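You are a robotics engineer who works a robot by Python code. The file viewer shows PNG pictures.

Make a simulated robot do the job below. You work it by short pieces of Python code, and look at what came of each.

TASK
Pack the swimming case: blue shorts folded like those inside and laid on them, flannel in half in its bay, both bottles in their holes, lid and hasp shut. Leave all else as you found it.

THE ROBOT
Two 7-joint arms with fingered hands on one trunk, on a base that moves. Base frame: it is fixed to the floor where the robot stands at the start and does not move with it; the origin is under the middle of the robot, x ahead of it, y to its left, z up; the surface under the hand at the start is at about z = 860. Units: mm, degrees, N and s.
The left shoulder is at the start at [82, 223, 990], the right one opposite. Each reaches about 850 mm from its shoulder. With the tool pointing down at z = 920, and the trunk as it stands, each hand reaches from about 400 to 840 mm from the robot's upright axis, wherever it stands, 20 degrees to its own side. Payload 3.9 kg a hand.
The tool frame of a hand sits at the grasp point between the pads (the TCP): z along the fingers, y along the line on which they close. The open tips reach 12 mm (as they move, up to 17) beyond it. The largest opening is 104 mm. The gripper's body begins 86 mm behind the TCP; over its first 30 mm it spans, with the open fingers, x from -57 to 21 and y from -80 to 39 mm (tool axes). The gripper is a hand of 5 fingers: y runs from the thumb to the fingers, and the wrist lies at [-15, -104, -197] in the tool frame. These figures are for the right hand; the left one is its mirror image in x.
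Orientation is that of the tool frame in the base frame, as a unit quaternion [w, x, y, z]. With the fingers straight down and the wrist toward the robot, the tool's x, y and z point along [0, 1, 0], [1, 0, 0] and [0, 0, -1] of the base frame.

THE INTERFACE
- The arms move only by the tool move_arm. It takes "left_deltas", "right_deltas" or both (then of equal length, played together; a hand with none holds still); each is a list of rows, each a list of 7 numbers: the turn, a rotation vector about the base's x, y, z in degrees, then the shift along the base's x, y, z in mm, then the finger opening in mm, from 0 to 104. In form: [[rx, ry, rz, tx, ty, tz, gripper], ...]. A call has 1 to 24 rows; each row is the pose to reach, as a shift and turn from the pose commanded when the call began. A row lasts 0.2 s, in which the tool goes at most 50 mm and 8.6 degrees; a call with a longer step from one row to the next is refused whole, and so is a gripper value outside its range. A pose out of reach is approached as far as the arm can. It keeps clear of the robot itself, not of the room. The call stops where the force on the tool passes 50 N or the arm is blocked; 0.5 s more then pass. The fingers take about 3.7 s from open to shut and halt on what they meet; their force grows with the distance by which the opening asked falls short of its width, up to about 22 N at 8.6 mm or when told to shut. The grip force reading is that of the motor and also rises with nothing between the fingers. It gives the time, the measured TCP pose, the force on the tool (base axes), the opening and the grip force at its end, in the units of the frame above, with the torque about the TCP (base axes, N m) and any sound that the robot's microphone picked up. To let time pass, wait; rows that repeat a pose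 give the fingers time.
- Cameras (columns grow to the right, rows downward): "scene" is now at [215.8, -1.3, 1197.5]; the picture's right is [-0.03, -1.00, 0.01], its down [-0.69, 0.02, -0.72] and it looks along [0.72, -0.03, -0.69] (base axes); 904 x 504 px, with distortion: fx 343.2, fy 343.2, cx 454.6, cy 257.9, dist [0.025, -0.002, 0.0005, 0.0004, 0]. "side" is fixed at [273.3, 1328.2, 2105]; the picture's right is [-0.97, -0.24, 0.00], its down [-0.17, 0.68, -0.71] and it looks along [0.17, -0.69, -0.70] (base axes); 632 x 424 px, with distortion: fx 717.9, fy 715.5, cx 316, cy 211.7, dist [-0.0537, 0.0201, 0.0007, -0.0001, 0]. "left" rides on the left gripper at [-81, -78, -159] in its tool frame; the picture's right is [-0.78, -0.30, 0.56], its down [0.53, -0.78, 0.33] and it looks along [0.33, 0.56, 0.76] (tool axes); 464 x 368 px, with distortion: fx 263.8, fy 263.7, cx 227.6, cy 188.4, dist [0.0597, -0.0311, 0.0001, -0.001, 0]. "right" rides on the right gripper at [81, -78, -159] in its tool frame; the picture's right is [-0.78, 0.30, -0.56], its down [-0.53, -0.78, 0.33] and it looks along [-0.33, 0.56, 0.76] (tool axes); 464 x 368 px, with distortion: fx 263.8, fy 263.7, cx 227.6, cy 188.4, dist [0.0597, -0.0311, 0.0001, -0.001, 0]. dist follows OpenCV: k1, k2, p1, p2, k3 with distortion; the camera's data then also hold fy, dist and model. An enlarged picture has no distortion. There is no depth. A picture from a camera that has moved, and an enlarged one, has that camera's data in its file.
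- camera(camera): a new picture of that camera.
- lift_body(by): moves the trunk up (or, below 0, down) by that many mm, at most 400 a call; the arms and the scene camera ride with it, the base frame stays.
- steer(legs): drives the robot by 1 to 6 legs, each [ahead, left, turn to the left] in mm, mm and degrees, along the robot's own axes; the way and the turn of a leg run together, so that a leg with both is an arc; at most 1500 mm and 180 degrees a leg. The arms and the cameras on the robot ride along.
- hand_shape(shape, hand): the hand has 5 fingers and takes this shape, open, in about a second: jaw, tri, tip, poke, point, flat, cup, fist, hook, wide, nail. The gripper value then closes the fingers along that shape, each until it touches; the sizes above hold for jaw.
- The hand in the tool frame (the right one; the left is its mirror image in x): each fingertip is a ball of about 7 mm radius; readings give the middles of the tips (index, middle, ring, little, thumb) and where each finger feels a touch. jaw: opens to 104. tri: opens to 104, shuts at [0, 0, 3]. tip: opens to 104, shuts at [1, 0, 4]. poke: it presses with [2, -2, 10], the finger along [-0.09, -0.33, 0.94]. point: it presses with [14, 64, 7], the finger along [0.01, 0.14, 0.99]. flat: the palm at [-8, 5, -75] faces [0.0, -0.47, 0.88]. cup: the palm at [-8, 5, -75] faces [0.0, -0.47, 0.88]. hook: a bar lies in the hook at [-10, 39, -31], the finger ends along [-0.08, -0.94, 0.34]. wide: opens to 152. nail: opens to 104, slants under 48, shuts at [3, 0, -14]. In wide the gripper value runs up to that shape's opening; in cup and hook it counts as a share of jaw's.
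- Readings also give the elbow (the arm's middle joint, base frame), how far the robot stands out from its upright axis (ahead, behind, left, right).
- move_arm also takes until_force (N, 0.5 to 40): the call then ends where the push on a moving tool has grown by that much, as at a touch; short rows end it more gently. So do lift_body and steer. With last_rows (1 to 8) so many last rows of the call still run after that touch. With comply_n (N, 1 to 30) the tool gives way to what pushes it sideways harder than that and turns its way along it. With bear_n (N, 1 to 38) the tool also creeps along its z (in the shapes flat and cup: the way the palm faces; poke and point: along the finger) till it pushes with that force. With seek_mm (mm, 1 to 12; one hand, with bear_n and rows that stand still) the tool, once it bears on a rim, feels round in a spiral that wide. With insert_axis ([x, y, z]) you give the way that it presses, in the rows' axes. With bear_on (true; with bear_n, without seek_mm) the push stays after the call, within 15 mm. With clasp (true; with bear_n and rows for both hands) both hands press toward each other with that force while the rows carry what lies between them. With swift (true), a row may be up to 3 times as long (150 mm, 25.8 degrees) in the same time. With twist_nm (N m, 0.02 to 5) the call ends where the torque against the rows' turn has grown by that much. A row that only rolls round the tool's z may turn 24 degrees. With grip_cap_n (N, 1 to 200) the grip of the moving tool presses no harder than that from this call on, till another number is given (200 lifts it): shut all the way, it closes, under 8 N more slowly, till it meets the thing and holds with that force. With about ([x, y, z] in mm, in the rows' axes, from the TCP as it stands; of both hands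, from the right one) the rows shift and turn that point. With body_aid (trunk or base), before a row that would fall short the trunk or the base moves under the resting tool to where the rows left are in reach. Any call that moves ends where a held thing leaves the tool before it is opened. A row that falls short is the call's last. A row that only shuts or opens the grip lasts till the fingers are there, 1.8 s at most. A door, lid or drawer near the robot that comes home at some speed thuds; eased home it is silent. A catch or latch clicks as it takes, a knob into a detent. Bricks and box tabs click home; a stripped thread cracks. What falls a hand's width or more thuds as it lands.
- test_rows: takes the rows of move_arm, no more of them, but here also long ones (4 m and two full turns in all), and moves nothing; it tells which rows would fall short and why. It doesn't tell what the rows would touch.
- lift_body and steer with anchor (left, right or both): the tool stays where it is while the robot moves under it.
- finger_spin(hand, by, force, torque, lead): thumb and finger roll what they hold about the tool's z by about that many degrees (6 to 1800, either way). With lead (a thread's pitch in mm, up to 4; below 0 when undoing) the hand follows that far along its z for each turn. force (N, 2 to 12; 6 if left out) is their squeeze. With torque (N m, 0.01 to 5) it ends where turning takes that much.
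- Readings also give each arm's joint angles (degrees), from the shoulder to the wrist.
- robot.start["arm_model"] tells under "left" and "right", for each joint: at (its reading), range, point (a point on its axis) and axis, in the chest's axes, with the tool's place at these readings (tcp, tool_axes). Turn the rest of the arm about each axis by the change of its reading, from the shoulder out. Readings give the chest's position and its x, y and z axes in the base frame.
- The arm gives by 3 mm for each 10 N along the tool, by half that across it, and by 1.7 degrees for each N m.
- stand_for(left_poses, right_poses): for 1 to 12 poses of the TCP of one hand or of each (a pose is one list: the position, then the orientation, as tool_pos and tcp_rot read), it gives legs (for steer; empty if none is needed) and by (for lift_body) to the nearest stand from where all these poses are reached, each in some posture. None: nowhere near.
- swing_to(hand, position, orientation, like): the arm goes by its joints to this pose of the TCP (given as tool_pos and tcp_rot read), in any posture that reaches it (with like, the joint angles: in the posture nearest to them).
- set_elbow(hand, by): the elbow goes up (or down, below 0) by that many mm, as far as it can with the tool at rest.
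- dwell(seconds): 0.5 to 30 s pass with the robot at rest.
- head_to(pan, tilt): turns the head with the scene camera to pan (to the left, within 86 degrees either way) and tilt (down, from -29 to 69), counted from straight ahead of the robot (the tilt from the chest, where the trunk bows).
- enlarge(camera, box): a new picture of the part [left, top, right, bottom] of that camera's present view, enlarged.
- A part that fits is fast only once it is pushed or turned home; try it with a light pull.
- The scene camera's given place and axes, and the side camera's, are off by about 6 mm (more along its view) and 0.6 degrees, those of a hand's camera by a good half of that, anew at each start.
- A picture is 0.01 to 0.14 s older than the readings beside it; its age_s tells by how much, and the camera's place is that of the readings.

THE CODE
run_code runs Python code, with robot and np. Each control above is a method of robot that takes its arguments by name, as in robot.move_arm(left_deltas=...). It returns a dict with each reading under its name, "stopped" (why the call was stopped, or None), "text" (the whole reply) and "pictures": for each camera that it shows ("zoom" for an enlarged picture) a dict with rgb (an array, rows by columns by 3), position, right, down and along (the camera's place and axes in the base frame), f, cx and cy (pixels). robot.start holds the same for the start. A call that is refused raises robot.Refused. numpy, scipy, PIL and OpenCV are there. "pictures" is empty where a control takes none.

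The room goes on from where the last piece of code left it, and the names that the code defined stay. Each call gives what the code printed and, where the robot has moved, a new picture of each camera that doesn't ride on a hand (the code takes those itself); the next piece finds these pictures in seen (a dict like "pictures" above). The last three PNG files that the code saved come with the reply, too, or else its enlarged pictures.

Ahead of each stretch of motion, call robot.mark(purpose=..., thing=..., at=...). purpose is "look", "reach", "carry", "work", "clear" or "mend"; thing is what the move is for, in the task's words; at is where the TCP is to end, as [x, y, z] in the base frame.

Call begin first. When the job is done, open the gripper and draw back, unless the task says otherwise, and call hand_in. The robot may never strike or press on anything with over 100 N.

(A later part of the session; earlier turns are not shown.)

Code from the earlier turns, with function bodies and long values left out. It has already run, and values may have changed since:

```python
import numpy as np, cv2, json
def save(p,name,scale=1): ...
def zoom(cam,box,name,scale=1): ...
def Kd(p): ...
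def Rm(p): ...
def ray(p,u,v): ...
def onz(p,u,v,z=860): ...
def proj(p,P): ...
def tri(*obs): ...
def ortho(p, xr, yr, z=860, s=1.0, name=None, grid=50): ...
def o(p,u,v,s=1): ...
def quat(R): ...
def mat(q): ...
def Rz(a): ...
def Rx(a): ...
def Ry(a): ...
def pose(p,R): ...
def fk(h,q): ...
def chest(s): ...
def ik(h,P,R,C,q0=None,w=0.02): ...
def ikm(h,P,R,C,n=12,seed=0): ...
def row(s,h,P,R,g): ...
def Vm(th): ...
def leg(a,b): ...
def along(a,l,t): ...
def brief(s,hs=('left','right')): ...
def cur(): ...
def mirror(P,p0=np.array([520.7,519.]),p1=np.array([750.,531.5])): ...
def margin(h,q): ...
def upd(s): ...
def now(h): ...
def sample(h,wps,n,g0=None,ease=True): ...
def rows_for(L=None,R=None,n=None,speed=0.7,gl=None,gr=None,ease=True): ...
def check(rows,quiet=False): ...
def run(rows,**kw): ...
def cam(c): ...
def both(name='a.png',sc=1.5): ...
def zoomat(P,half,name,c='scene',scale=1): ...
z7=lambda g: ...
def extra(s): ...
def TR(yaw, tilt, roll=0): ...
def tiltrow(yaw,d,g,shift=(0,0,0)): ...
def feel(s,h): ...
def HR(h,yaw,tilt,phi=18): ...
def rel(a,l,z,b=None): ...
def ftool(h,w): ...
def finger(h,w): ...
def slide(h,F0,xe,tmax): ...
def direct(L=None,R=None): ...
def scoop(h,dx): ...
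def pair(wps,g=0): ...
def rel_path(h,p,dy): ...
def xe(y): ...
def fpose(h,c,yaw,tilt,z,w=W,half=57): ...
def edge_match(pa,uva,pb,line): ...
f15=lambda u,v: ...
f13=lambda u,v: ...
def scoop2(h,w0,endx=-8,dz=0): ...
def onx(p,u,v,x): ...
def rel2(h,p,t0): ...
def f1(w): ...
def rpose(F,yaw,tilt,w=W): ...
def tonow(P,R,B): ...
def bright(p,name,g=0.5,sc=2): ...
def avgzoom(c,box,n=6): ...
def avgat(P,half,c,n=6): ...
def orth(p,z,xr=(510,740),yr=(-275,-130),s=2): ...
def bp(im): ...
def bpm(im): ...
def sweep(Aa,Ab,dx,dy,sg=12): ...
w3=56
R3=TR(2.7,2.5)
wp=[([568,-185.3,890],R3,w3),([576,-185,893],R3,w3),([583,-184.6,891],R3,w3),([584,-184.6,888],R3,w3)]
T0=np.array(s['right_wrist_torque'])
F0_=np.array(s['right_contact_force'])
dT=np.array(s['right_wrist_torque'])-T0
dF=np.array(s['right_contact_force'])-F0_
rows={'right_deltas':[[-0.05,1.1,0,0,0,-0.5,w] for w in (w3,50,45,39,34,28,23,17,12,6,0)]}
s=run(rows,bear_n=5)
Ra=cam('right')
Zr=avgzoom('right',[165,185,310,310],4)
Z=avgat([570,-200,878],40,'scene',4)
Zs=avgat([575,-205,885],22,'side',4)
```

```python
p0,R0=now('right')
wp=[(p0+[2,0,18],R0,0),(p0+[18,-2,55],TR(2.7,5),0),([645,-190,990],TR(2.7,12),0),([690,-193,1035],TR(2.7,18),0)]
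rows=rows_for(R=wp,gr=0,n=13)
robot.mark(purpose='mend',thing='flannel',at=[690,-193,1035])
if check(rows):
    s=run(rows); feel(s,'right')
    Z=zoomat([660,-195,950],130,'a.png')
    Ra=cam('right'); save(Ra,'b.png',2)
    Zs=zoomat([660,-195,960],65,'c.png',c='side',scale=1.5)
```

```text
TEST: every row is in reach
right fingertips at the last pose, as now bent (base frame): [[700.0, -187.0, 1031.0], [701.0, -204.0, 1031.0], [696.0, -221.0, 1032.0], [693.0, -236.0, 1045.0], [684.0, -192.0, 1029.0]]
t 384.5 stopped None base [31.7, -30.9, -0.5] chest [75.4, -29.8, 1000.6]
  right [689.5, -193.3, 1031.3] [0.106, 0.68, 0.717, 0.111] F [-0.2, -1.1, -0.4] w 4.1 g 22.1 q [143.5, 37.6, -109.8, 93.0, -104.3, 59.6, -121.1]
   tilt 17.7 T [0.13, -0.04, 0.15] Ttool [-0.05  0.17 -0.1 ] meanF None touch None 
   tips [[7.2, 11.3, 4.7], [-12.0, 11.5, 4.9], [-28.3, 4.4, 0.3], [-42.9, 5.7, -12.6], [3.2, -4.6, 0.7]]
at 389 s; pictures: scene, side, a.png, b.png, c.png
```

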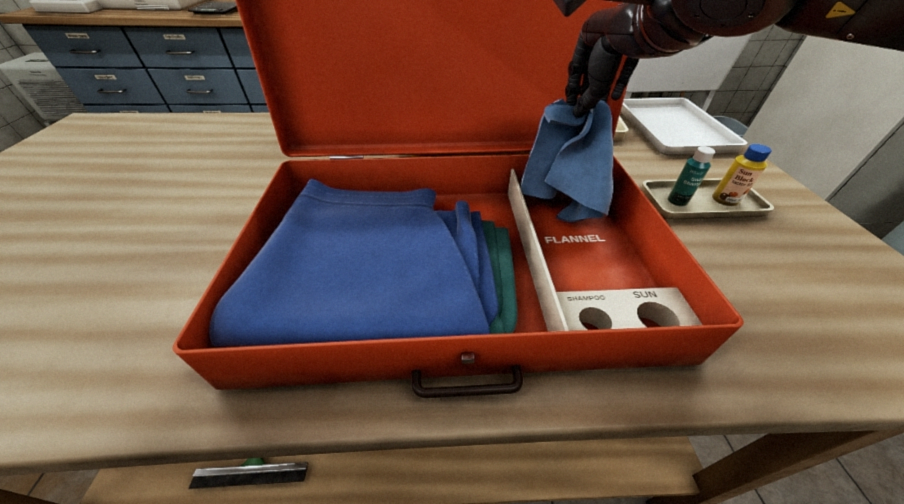

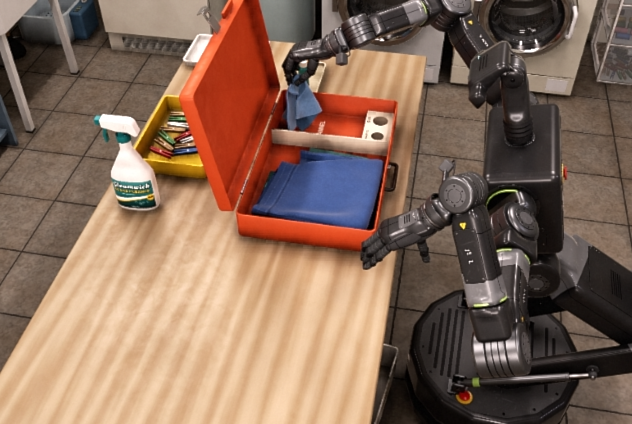

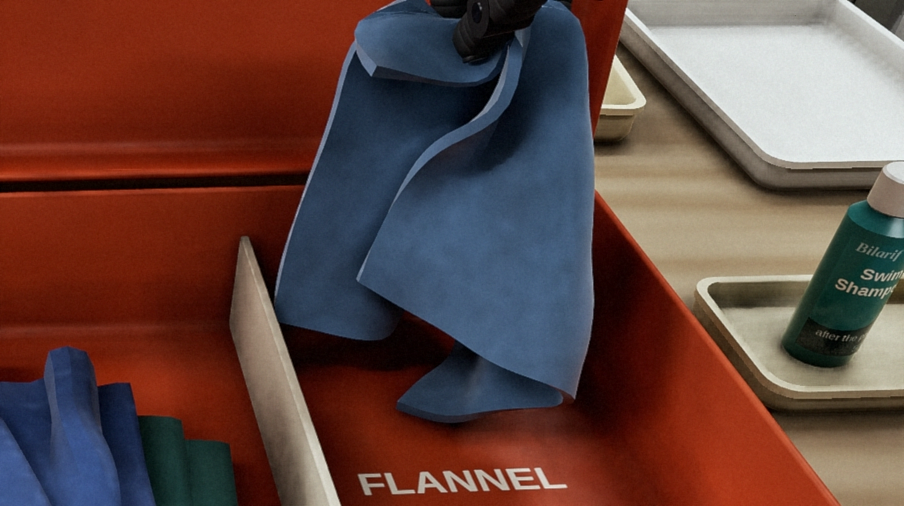

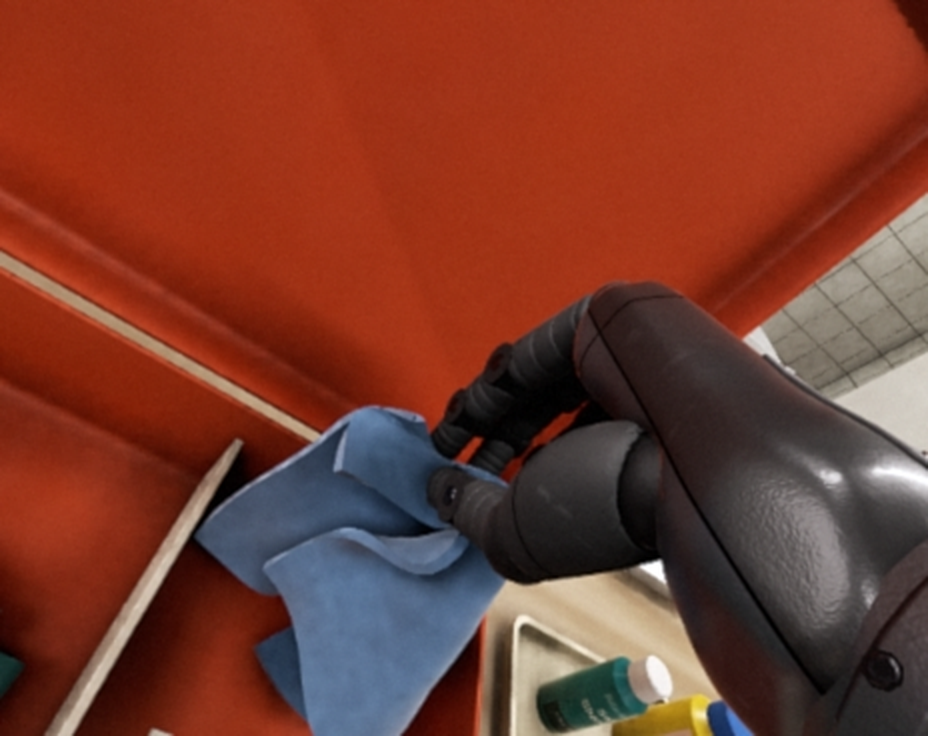

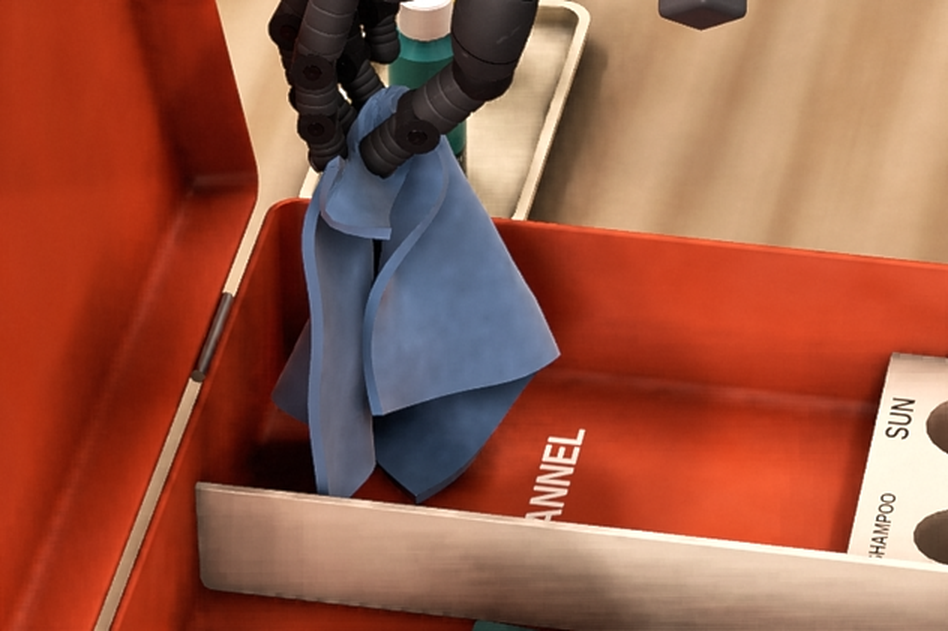

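```python
p0,R0=now('right')
pts={'D':[(Z,359,280),o(Ra,264,568,2),o(Zs,375,413,1.5)],'B':[(Z,277,320),o(Ra,197,537,2)],'C':[(Z,398,405),o(Ra,257,648,2)],
'A':[(Z,372,74),o(Ra,336,470,2)],'DC bend':[(Z,575,400),o(Zs,559,354,1.5)],'AD mid':[(Z,420,165),o(Ra,340,530,2)]}
for k,v in pts.items():
    X,e=tri(*v[:2]); print(k,X,(X-p0).round(),e)
brief(s)
def pair(y,z,xl=678,xr=545,yl=-87,yr=-85,tl=5,tr=0,fl=0,fr=28):
    return (np.array([xl,y+0.047*(xl-610),z]),HR('left',yl,tl,fl),0),(np.array([xr,y+0.047*(xr-610),z]),HR('right',yr,tr,fr),0)
C=chest(s); ql=np.array([112,18,-76,64,77,-69,0.]); qr=np.array([137,26,-120,77,-70,93,-51.])
for y,z in ((-110,1085),(-170,1030),(-250,965),(-215,935),(-180,905)):
    a,b=pair(y,z)
    q1,e1,a1,p1=ik('left',a[0],a[1],C,ql); q2,e2,a2,p2=ik('right',b[0],b[1],C,qr)
    print(y,z,'L',q1.round(),round(e1,1),round(a1,1),p1[3].round(),'R',q2.round(),round(e2,1),round(a2,1),p2[3].round())
a,b=pair(-110,1085); seq=[pair(-110,1085),pair(-170,1030),pair(-250,965),pair(-215,935),pair(-180,905)]
L=[([480,230,1090],HR('left',-40,5,0),0),([620,60,1100],HR('left',-75,5,0),0)]+[x[0] for x in seq]
R=[([560,-300,1085],HR('right',-40,5,20),0),([545,-200,1085],HR('right',-75,0,28),0)]+[x[1] for x in seq]
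print(robot.test_rows(**direct(L,R))['text'])
```

```text
D [ 685.2 -169.3  923. ] [  -4.   24. -108.] [3.1, 3.1]
B [ 699.2 -140.4  893.4] [  10.   53. -138.] [2.7, 2.7]
C [ 678.7 -197.7  862.1] [ -11.   -4. -169.] [3.7, 3.7]
A [ 679.9 -156.2 1013. ] [-10.  37. -18.] [3.0, 3.0]
DC bend [ 640.3 -253.5  899.6] [ -49.  -60. -132.] [5.2, 5.2]
AD mid [ 685.9 -181.1  974.5] [ -4.  12. -57.] [0.5, 0.5]
t 384.5 stopped None base [31.7, -30.9, -0.5] chest [75.4, -29.8, 1000.6]
  left [339.1, 368.3, 1039.7] [-0.001, 0.645, 0.764, 0.001] F [-0.2, 0.0, -0.5] w 98.0 g 0.0 q [136.0, 91.4, -57.4, 125.8, 101.7, -115.5, 43.5]
  right [689.5, -193.3, 1031.3] [0.106, 0.68, 0.717, 0.111] F [-0.2, -1.1, -0.4] w 4.1 g 22.1 q [143.5, 37.6, -109.8, 93.0, -104.3, 59.6, -121.1]
-110 1085 L [129. -12. -56.   7. 103. -91. -55.] 13.8 4.4 [ 398.  105. 1132.] R [ 163.    9. -114.   90.  -73.  105.  -24.] 0.0 0.0 [ 291. -287. 1264.]
-170 1030 L [124. -17. -64.   7. 109. -84. -55.] 12.5 4.0 [ 399.   74. 1104.] R [ 160.   19. -117.  104.  -79.  101.  -19.] 0.0 0.0 [ 298. -346. 1246.]
-250 965 L [120. -21. -89.  14. 130. -69. -52.] 19.5 6.2 [ 401.   54. 1071.] R [ 155.   33. -122.  118.  -91.   98.  -16.] 0.0 0.0 [ 299. -422. 1203.]
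-215 935 L [117. -21. -81.   9. 121. -75. -56.] 9.0 2.9 [ 405.   54. 1057.] R [ 151.   27. -122.  117.  -90.   97.   -9.] 0.0 0.0 [ 324. -389. 1203.]
-180 905 L [111. -18. -58.  11.  97. -79. -58.] 0.2 0.1 [ 416.   71. 1039.] R [ 147.   20. -121.  116.  -90.   95.   -3.] 0.0 0.0 [ 349. -352. 1197.]
left hand would fall short: row 3, 4, 5, 6 (row 3: the arm is stretched; short by 51.0 mm and 3.0 degrees; another posture of the arm reaches the last pose; with body_aid the robot looks for a place from which the rows are in reach)
left fingertips at the last pose, as now bent (base frame): [[676.0, -235.0, 906.0], [693.0, -237.0, 906.0], [709.0, -236.0, 910.0], [724.0, -231.0, 928.0], [675.0, -120.0, 897.0]]
right fingertips at the last pose, as now bent (base frame): [[554.0, -194.0, 904.0], [537.0, -195.0, 895.0], [520.0, -189.0, 892.0], [502.0, -193.0, 896.0], [546.0, -178.0, 906.0]]
at 391 s; pictures: scene, side
```

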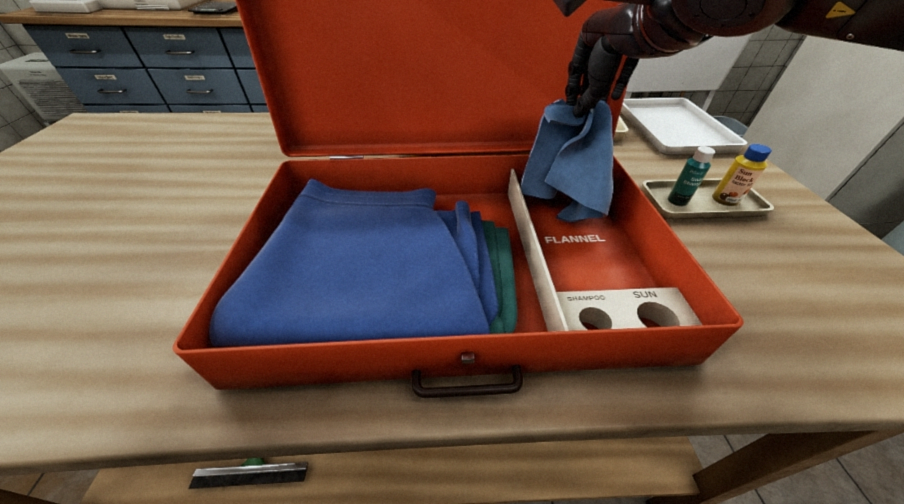

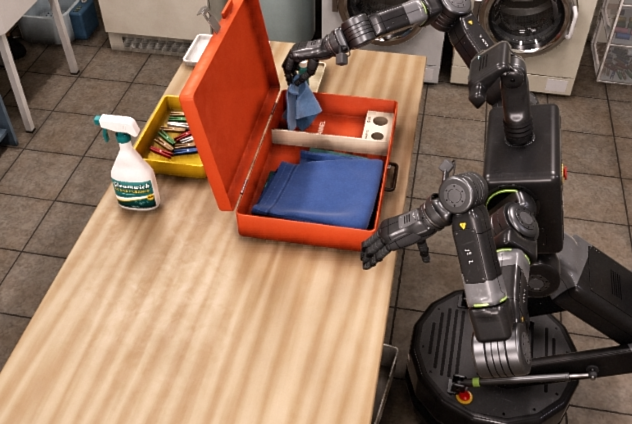

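```python
L=[([450,215,1060],HR('left',5,0,35),65),([572,25,1055],HR('left',0,0,72),36)]
R=[([670,-185,1080],TR(4,16),0),([600,-135,1135],TR(8,10),0)]
rows=rows_for(L=L,R=R,gr=0,speed=0.75)
robot.mark(purpose='mend',thing='flannel',at=[572,25,1055])
if check(rows):
    s=run(rows); feel(s,'right')
    Z=zoomat([595,-110,1040],150,'a.png')
    La,Ra=both('b.png')
    Zs=zoomat([595,-110,1050],75,'c.png',c='side',scale=1.5)
```

```text
TEST: every row is in reach
left fingertips at the last pose, as now bent (base frame): [[629.0, 19.0, 1059.0], [631.0, 23.0, 1043.0], [632.0, 32.0, 1029.0], [629.0, 55.0, 1019.0], [513.0, 22.0, 1054.0]]
right fingertips at the last pose, as now bent (base frame): [[610.0, -127.0, 1132.0], [613.0, -146.0, 1132.0], [607.0, -162.0, 1136.0], [609.0, -177.0, 1148.0], [595.0, -134.0, 1134.0]]
t 395.8 stopped None base [31.7, -30.9, -0.5] chest [76.6, -30.3, 1000.1]
  left [572.7, 24.1, 1054.6] [0.414, 0.571, 0.574, -0.416] F [0.9, -0.2, -1.6] w 37.4 g 1.7 q [108.4, 57.3, -72.8, 115.6, 84.8, -33.1, 95.0]
  right [600.0, -135.6, 1135.2] [0.059, 0.654, 0.752, 0.065] F [-0.2, -1.1, -0.5] w 3.7 g 22.0 q [154.5, 30.7, -101.1, 87.3, -83.5, 75.8, -130.4]
   tilt 10.1 T [0.15, -0.06, 0.1] Ttool [-0.08  0.16 -0.07] meanF None touch None 
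   tips [[7.2, 11.3, 4.7], [-9.6, 11.3, 6.5], [-28.1, 3.6, 0.9], [-42.9, 5.7, -12.6], [3.2, -5.4, 1.2]]
at 396 s; pictures: scene, side, a.png, b.png, c.png
```

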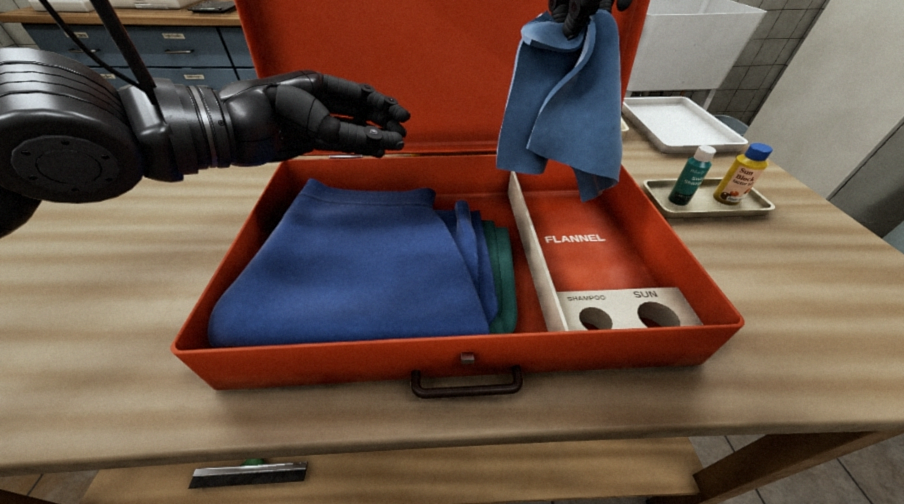

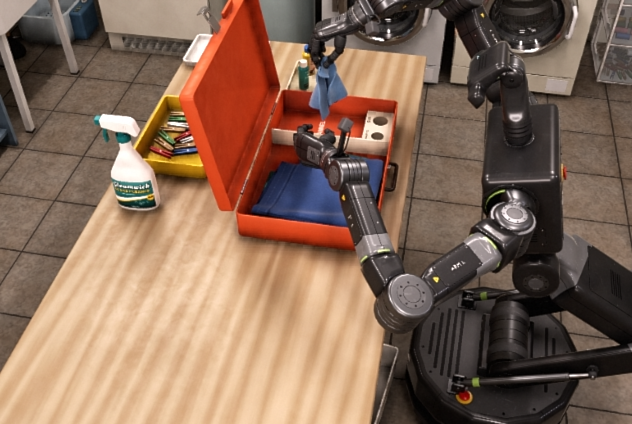

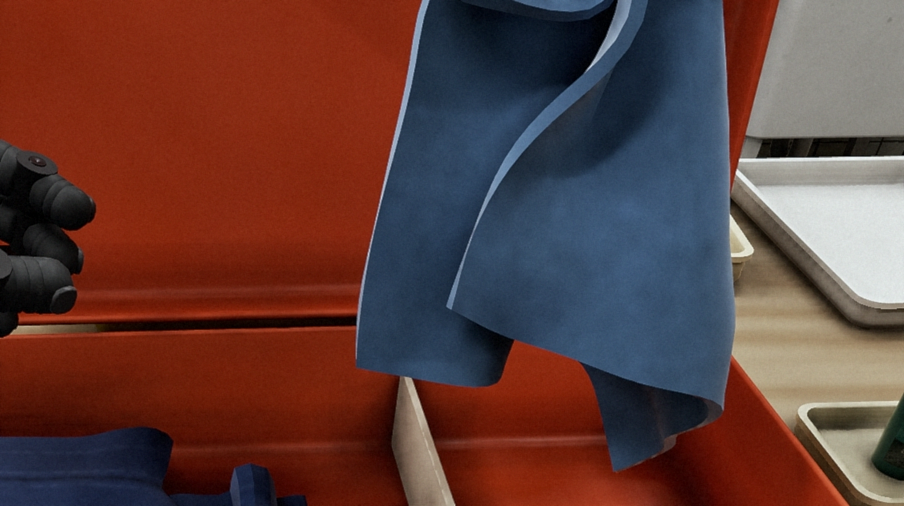

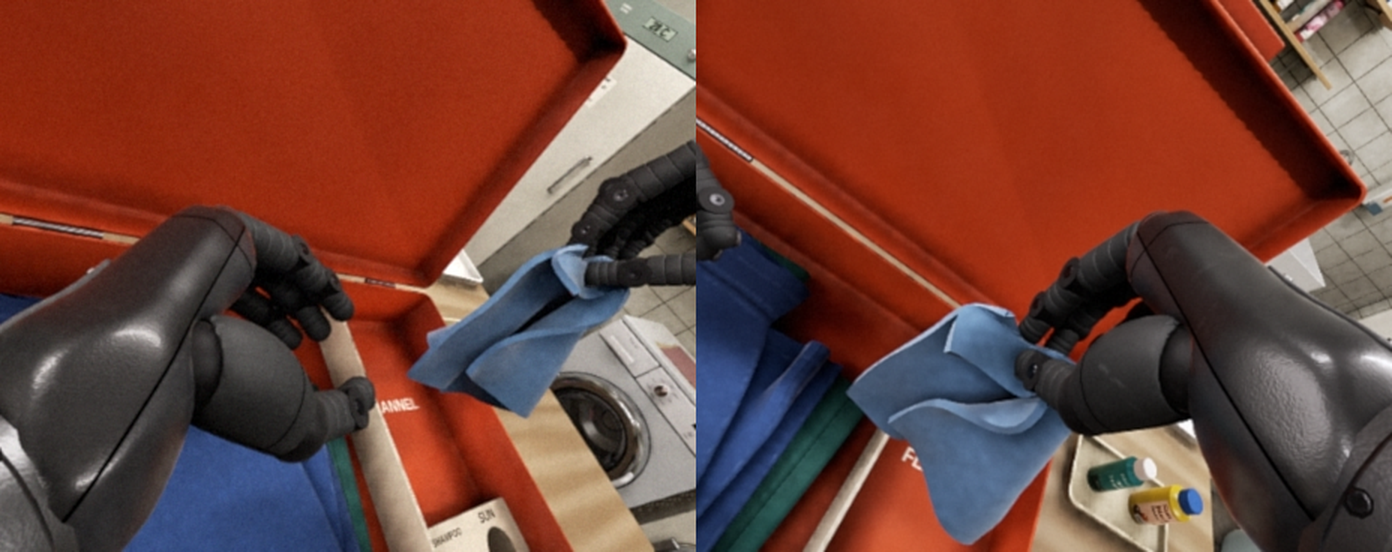

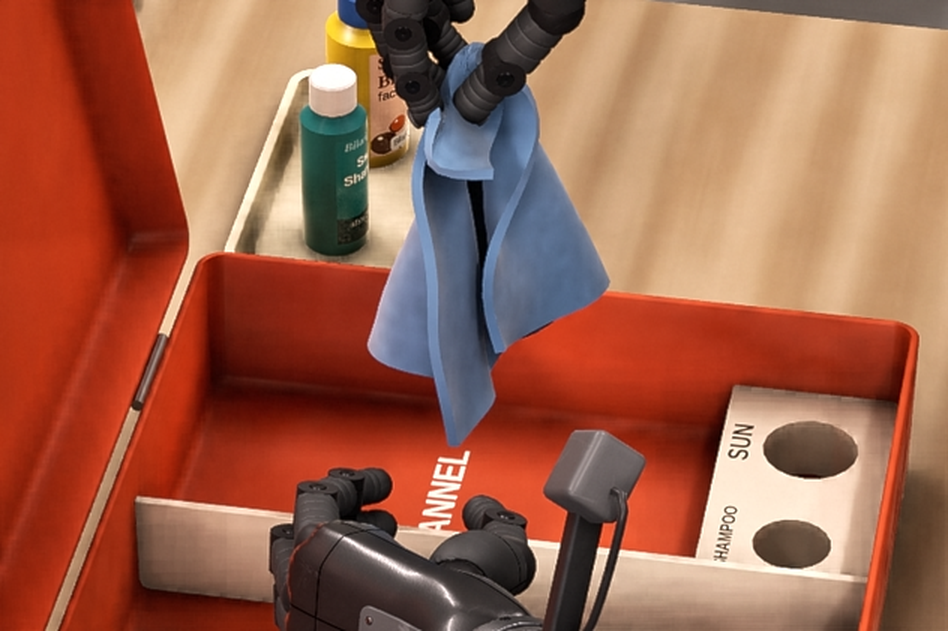

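```python
pts={'B':[(Z,358,367),o(La,408,376,1.5),o(Ra,152,396,1.5)],'D':[(Z,450,308),o(La,467,374,1.5),o(Ra,191,420,1.5)],
'BC bend':[(Z,490,385),o(La,440,393,1.5)],'DC bend':[(Z,718,415),o(La,526,416,1.5),o(Ra,272,543,1.5)]}
for k,v in pts.items(): print(k,tri(*v))
Zl=zoom('left',[255,150,435,293],'a.png',2.2)
```

```text
B (array([591. , -83.8, 999.6]), [3.9, 1.2, 3.4])
D (array([ 578.5, -110. , 1029.8]), [2.9, 1.3, 2.0])
BC bend (array([ 582.4, -126.7,  993.8]), [2.4, 2.4])
DC bend (array([ 551.7, -200.3, 1007.2]), [4.7, 3.1, 2.4])
at 396 s; pictures: a.png
```

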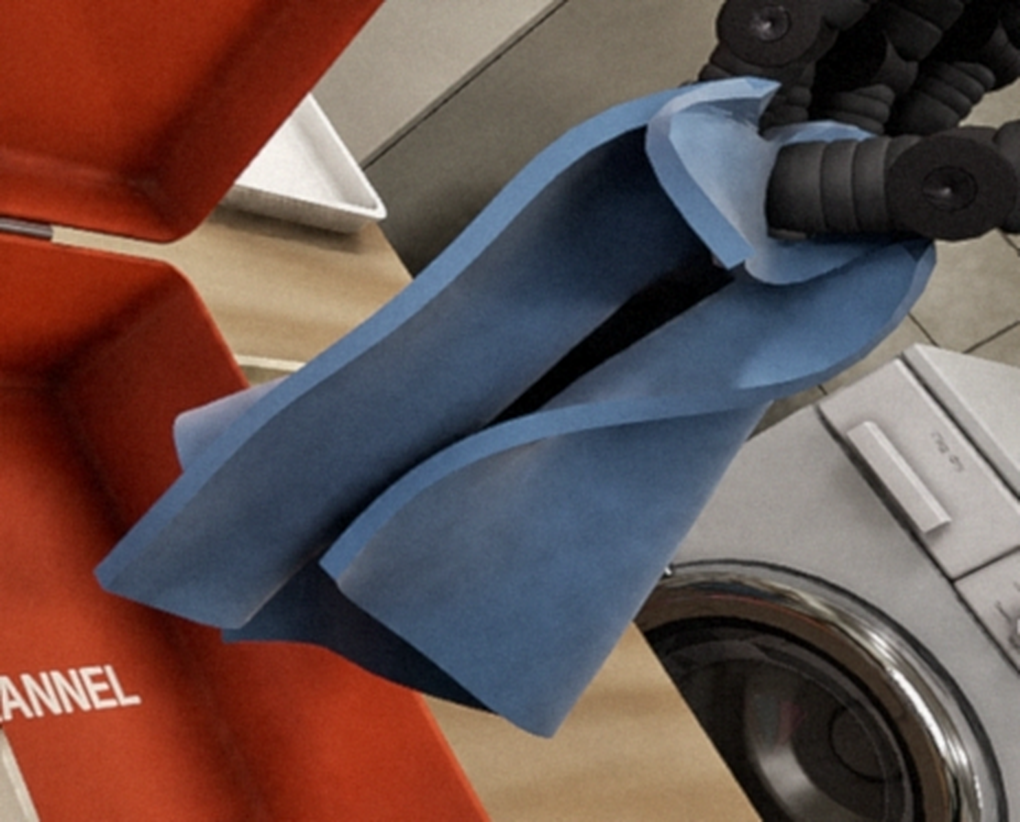

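```python
def dens(pl,n=400):
    pl=np.array(pl,float); t=np.r_[0,np.cumsum(np.linalg.norm(np.diff(pl,axis=0),axis=1))]; u=np.linspace(0,t[-1],n)
    return np.stack([np.interp(u,t,pl[:,0]),np.interp(u,t,pl[:,1])],1)
def curve(pa,pla,sa,pb,plb,sb,n=150):
    out=[]; rb=[ray(*o(pb,u,v,sb)) for u,v in dens(plb,n)]
    for u,v in pla:
        oa,ra=ray(*o(pa,u,v,sa)); best=None
        for ob,r in rb:
            A=np.stack([ra,-r],1); t=np.linalg.lstsq(A,ob-oa,rcond=None)[0]; e=np.linalg.norm(oa+ra*t[0]-ob-r*t[1])
            if best is None or e<best[0]: best=(e,ob+r*t[1])
        out.append(np.r_[best[1],best[0]])
    return np.array(out).round(1)
print(curve(Z,[(358,367),(360,320),(370,260),(385,180),(402,110),(415,40)],1,Zl,[(100,580),(180,495),(270,405),(360,340),(440,275),(520,185),(570,140),(660,100)],2.2))
print(curve(Z,[(450,308),(465,255),(490,190),(525,135),(580,85)],1,Zl,[(328,570),(380,510),(440,465),(520,430),(620,412),(760,395),(860,345),(920,280)],2.2))
print(tri((Z,358,367),o(Zl,100,580,2.2)),tri((Z,450,308),o(Zl,328,570,2.2)),tri((Z,485,386),o(Zl,235,628,2.2)))
pl,Rl=now('left'); tl_=np.array(s['left_fingertips'])@Rl.T+pl; print(tl_.round(1)); print(proj(Z,tl_).round(), (proj(La,tl_)*1.5).round())
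```

```text
[[ 5.9050e+02 -8.1400e+01  1.0028e+03  3.7000e+00]
 [ 5.9190e+02 -7.9400e+01  1.0173e+03  4.0000e-01]
 [ 5.9580e+02 -8.1100e+01  1.0368e+03  4.0000e-01]
 [ 5.9920e+02 -8.4200e+01  1.0633e+03  4.0000e-01]
 [ 6.0090e+02 -8.7400e+01  1.0837e+03  4.0000e-01]
 [ 6.0520e+02 -8.9800e+01  1.1026e+03  2.0000e-01]]
[[ 5.7700e+02 -1.0830e+02  1.0327e+03  3.6000e+00]
 [ 5.8150e+02 -1.1050e+02  1.0459e+03  4.0000e-01]
 [ 5.8310e+02 -1.1540e+02  1.0660e+03  0.0000e+00]
 [ 5.7920e+02 -1.2220e+02  1.0842e+03  3.0000e-01]
 [ 5.7400e+02 -1.3380e+02  1.0995e+03  1.0000e-01]]
(array([ 589.8,  -80.6, 1001.3]), [1.9, 1.9]) (array([ 576.4, -107.6, 1031.2]), [1.8, 1.8]) (array([ 583. , -126.1,  995.9]), [0.4, 0.4])
[[ 601.1   18.3 1058.9]
 [ 597.3   23.6 1042. ]
 [ 598.5   32.9 1028.6]
 [ 600.8   48.5 1017.3]
 [ 547.6   21.5 1054.1]]
[[ 77. 191.]
 [ 65. 245.]
 [ 43. 281.]
 [  5. 308.]
 [ 50. 277.]] [[343. 305.]
 [320. 327.]
 [292. 338.]
 [255. 344.]
 [367. 407.]]
at 396 s; pictures: none, as the robot has not moved
```

```python
Rg=HR('left',-6,0,80)
L=[([590,-40,1037],HR('left',-4,0,78),30),([593,-75,1034],Rg,30),([592,-96,1033],Rg,30)]
rows=rows_for(L=L,n=7)
last=rows['left_deltas'][-1]
rows['left_deltas']+= [last[:6]+[0]]
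robot.mark(purpose='mend',thing='flannel',at=[592,-96,1033])
if check(rows):
    s=run(rows); feel(s,'left')
    Z=zoomat([595,-110,1040],110,'a.png')
    Zl=zoom('left',[170,170,350,313],'b.png',2.2)
    Zs=zoomat([595,-110,1050],45,'c.png',c='side',scale=1.5)
```

```text
TEST: every row is in reach
left fingertips at the last pose, as now bent (base frame): [[617.0, -104.0, 1038.0], [615.0, -101.0, 1021.0], [618.0, -95.0, 1006.0], [622.0, -80.0, 993.0], [571.0, -96.0, 1032.0]]
t 399.7 stopped None base [31.7, -30.9, -0.5] chest [76.8, -30.9, 1000.4]
  left [591.9, -96.8, 1032.8] [0.432, 0.57, 0.511, -0.477] F [1.5, -0.4, -2.0] w 0.0 g 22.9 q [99.9, 37.8, -72.6, 107.5, 64.4, -25.1, 109.5]
   tilt 0.3 T [-0.24, -0.17, -0.22] Ttool [ 0.18 -0.22  0.23] meanF None touch None 
   tips [[-6.7, 4.4, 4.5], [11.2, 3.8, 4.6], [27.0, -0.4, 1.4], [42.9, 1.5, -12.2], [-1.4, -8.1, 3.9]]
at 400 s; pictures: scene, side, a.png, b.png, c.png
```

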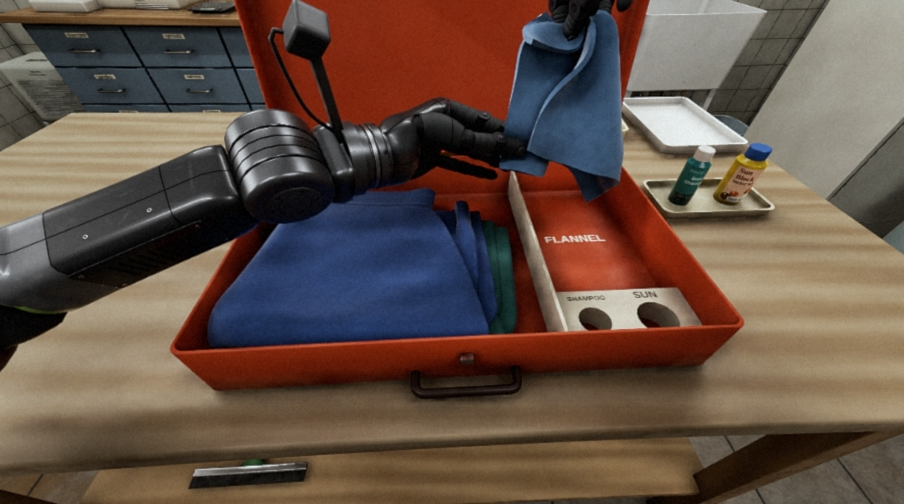

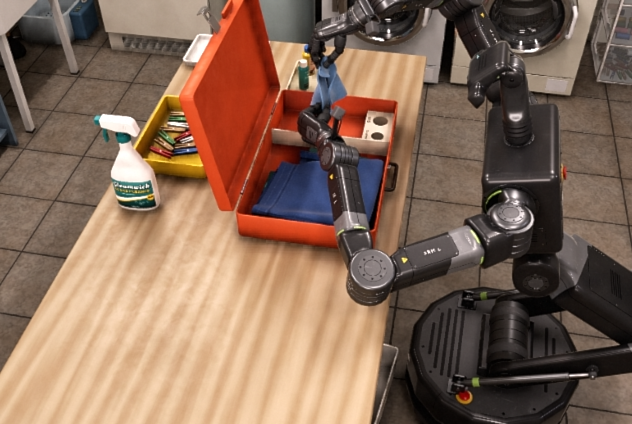

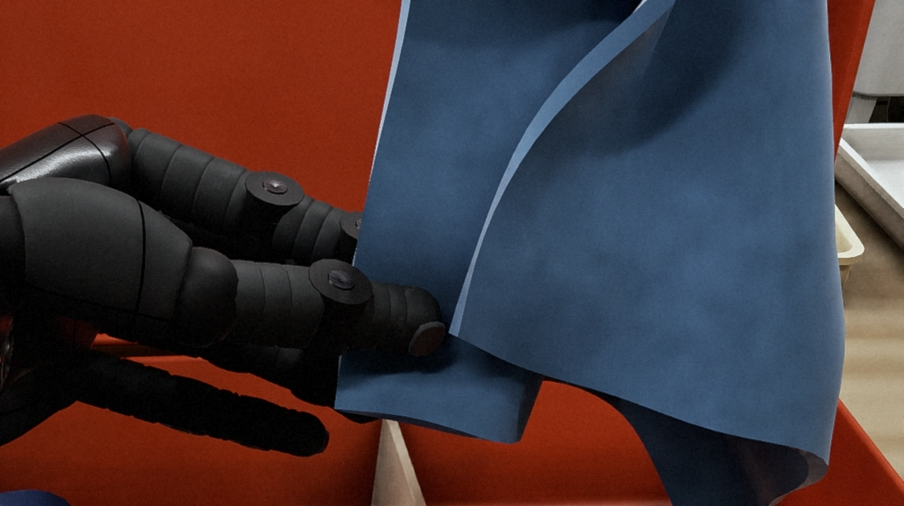

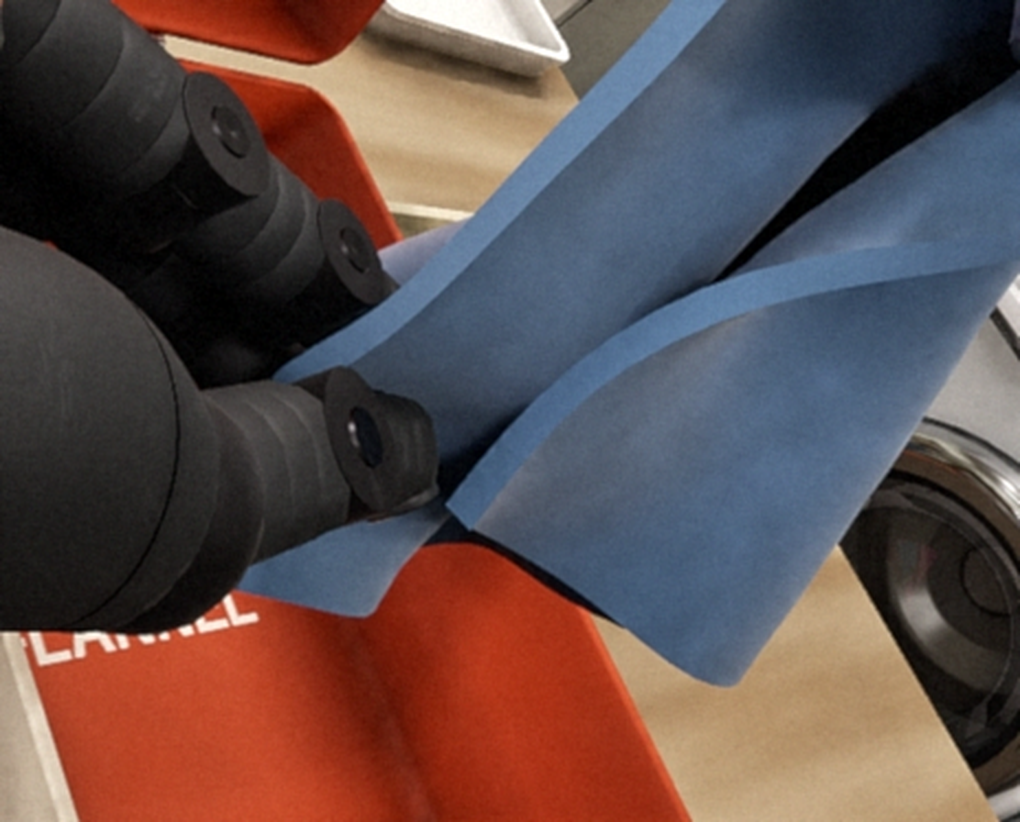

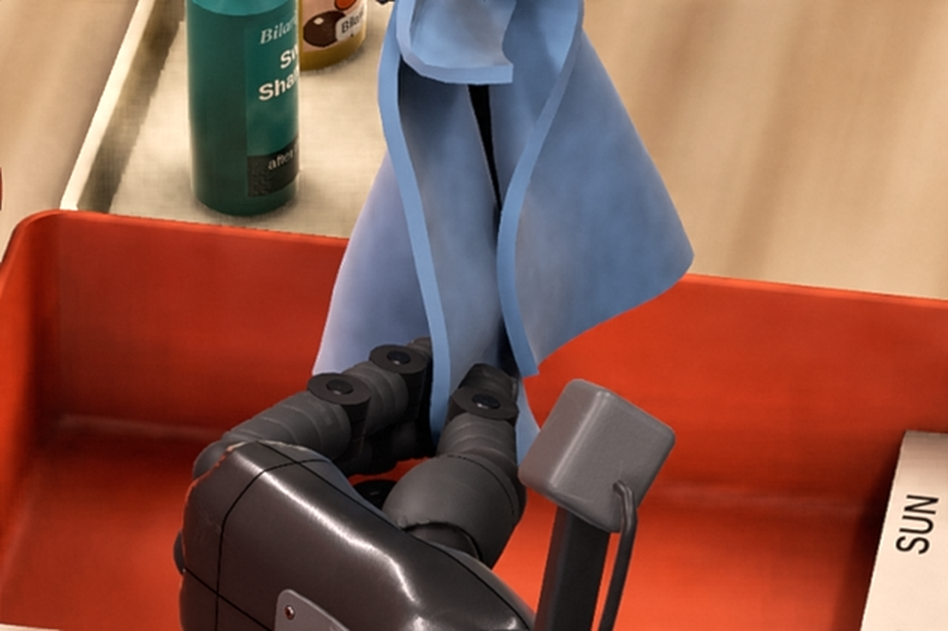

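```python
L=[([592,-88,1100],HR('left',-6,0,52),0),([590,-125,1178],HR('left',-8,0,16),0)]
R=[([597,-188,1128],HR('right',6,5,38),0),([592,-190,1097],HR('right',4,0,72),0)]
rows=rows_for(L=L,R=R,gl=0,gr=0,speed=0.7)
robot.mark(purpose='mend',thing='flannel',at=[590,-125,1178])
if check(rows):
    s=run(rows)
    Rr=HR('right',4,0,75)
    R=[([592,-190,1096],Rr,w) for w in (10,16,22,28)]+[([592,-198,1094],Rr,34),([592,-218,1088],Rr,38),([592,-242,1078],Rr,40),([592,-258,1066],Rr,40)]
    s=run(direct(R=R)); feel(s,'right')
    Z=zoomat([590,-140,1050],170,'a.png')
    La,Ra=both('b.png')
    Zs=zoomat([590,-140,1060],80,'c.png',c='side',scale=1.5)
```

```text
TEST: every row is in reach
left fingertips at the last pose, as now bent (base frame): [[594.0, -132.0, 1175.0], [595.0, -116.0, 1170.0], [593.0, -99.0, 1171.0], [598.0, -81.0, 1178.0], [583.0, -126.0, 1174.0]]
right fingertips at the last pose, as now bent (base frame): [[602.0, -181.0, 1102.0], [602.0, -186.0, 1086.0], [596.0, -196.0, 1070.0], [599.0, -213.0, 1060.0], [586.0, -187.0, 1100.0]]
t 403.2 stopped None base [31.7, -30.9, -0.5] chest [76.6, -32.8, 1000.4]
  left [590.5, -126.4, 1177.4] [0.092, 0.746, 0.651, -0.105] F [0.1, -0.5, -2.7] w 0.0 g 21.8 q [144.8, 1.8, -81.0, 53.4, 98.1, -85.7, 55.9]
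  right [592.4, -190.7, 1098.0] [-0.433, 0.55, 0.591, 0.401] F [1.4, -1.5, 2.0] w 3.3 g 21.7 q [123.5, 64.6, -86.2, 99.3, -47.3, 38.3, -130.8]
t 407.1 stopped None base [31.7, -30.9, -0.5] chest [77.1, -32.9, 999.0]
  right [591.2, -256.3, 1065.5] [-0.444, 0.544, 0.578, 0.416] F [1.4, -2.3, -0.4] w 40.7 g 0.2 q [116.8, 72.2, -84.3, 96.8, -36.1, 41.5, -146.0]
   tilt -0.1 T [0.07, 0.04, 0.27] Ttool [ 0.27  0.07 -0.04] meanF None touch None 
   tips [[5.7, 27.2, 4.0], [-10.4, 26.6, 4.1], [-28.4, 28.4, 0.1], [-42.0, 29.1, -12.5], [-0.8, -27.3, 2.8]]
at 412 s; pictures: scene, side, a.png, b.png, c.png
```

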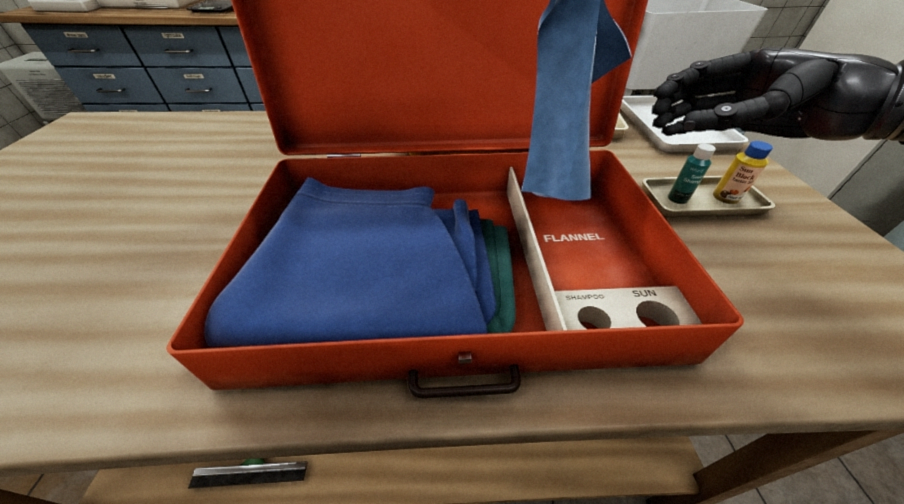

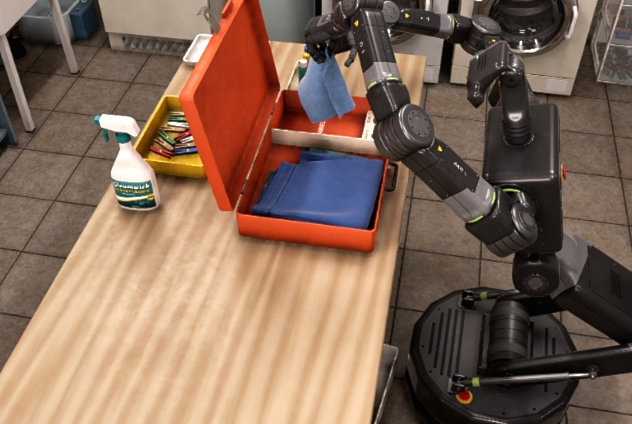

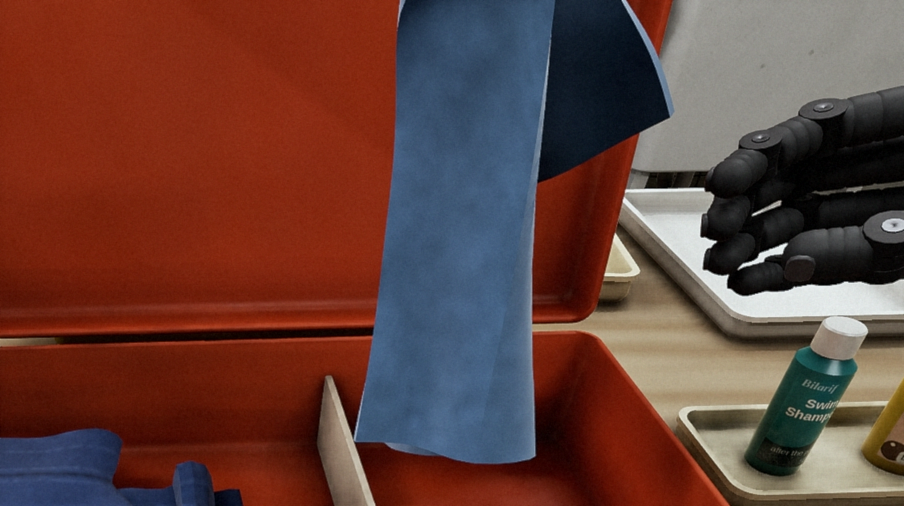

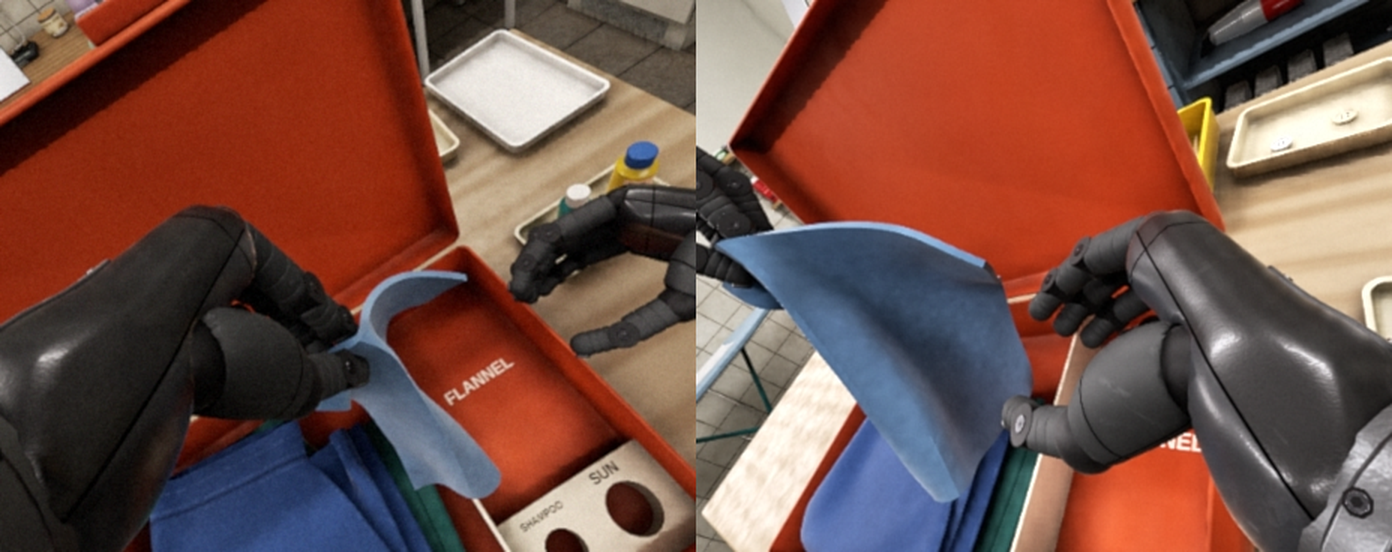

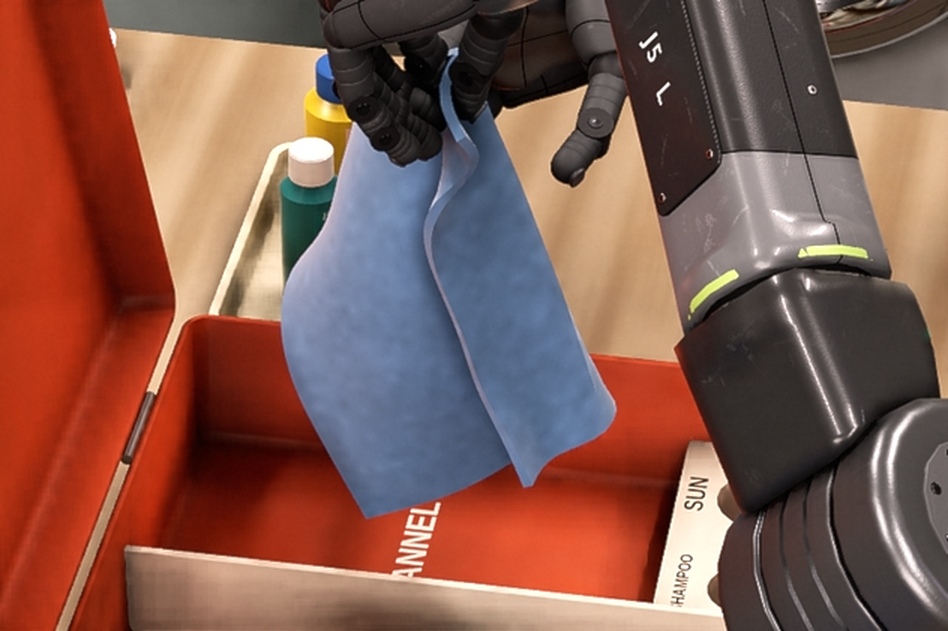

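```python
print('A',tri((Z,671,115),o(La,465,277,1.5),o(Ra,293,264,1.5)), tri(o(La,465,277,1.5),o(Ra,293,264,1.5)))
Zl=zoom('left',[215,150,365,269],'a.png',2); Zr=zoom('right',[100,110,280,253],'b.png',2)
print(curve(La,[(465,277),(447,275),(430,273),(410,275),(395,280),(370,297),(358,325)],1.5,Ra,[(26,243),(70,234),(120,228),(160,224),(190,226),(215,232),(240,243),(293,264)],1.5))
print(curve(Z,[(671,115),(660,70),(645,30),(628,0)],1,Ra,[(26,243),(70,234),(120,228),(160,224),(190,226),(215,232),(240,243),(293,264)],1.5))
print(curve(Z,[(668,120),(630,140),(590,160),(540,182)],1,Ra,[(293,264),(305,282),(310,315),(322,350),(336,385)],1.5))
```

```text
A (array([ 636.8, -221.2, 1086.9]), [5.4, 3.0, 3.2]) (array([ 638.2, -218.6, 1088.9]), [0.3, 0.3])
[[ 5.9930e+02 -1.9790e+02  1.1675e+03  1.0000e-01]
 [ 6.3790e+02 -2.0540e+02  1.1057e+03  1.0000e-01]
 [ 6.2050e+02 -1.8810e+02  1.1520e+03  0.0000e+00]
 [ 6.3900e+02 -1.8140e+02  1.1302e+03  0.0000e+00]
 [ 6.3360e+02 -1.7030e+02  1.1436e+03  0.0000e+00]
 [ 6.2420e+02 -1.5170e+02  1.1577e+03  0.0000e+00]
 [ 6.0160e+02 -1.3910e+02  1.1783e+03  1.0000e-01]]
[[ 6.3610e+02 -2.2220e+02  1.0910e+03  7.9000e+00]
 [ 6.3620e+02 -2.1590e+02  1.0981e+03  3.0000e-01]
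 [ 6.3580e+02 -2.0550e+02  1.1112e+03  2.0000e-01]
 [ 6.3650e+02 -1.9640e+02  1.1205e+03  1.0000e-01]]
[[ 6.3270e+02 -2.2340e+02  1.0823e+03  0.0000e+00]
 [ 6.3820e+02 -2.1370e+02  1.0738e+03  2.0000e-01]
 [ 6.4320e+02 -2.0260e+02  1.0645e+03  1.0000e-01]
 [ 6.5080e+02 -1.8760e+02  1.0534e+03  1.0000e-01]]
at 412 s; pictures: a.png, b.png
```

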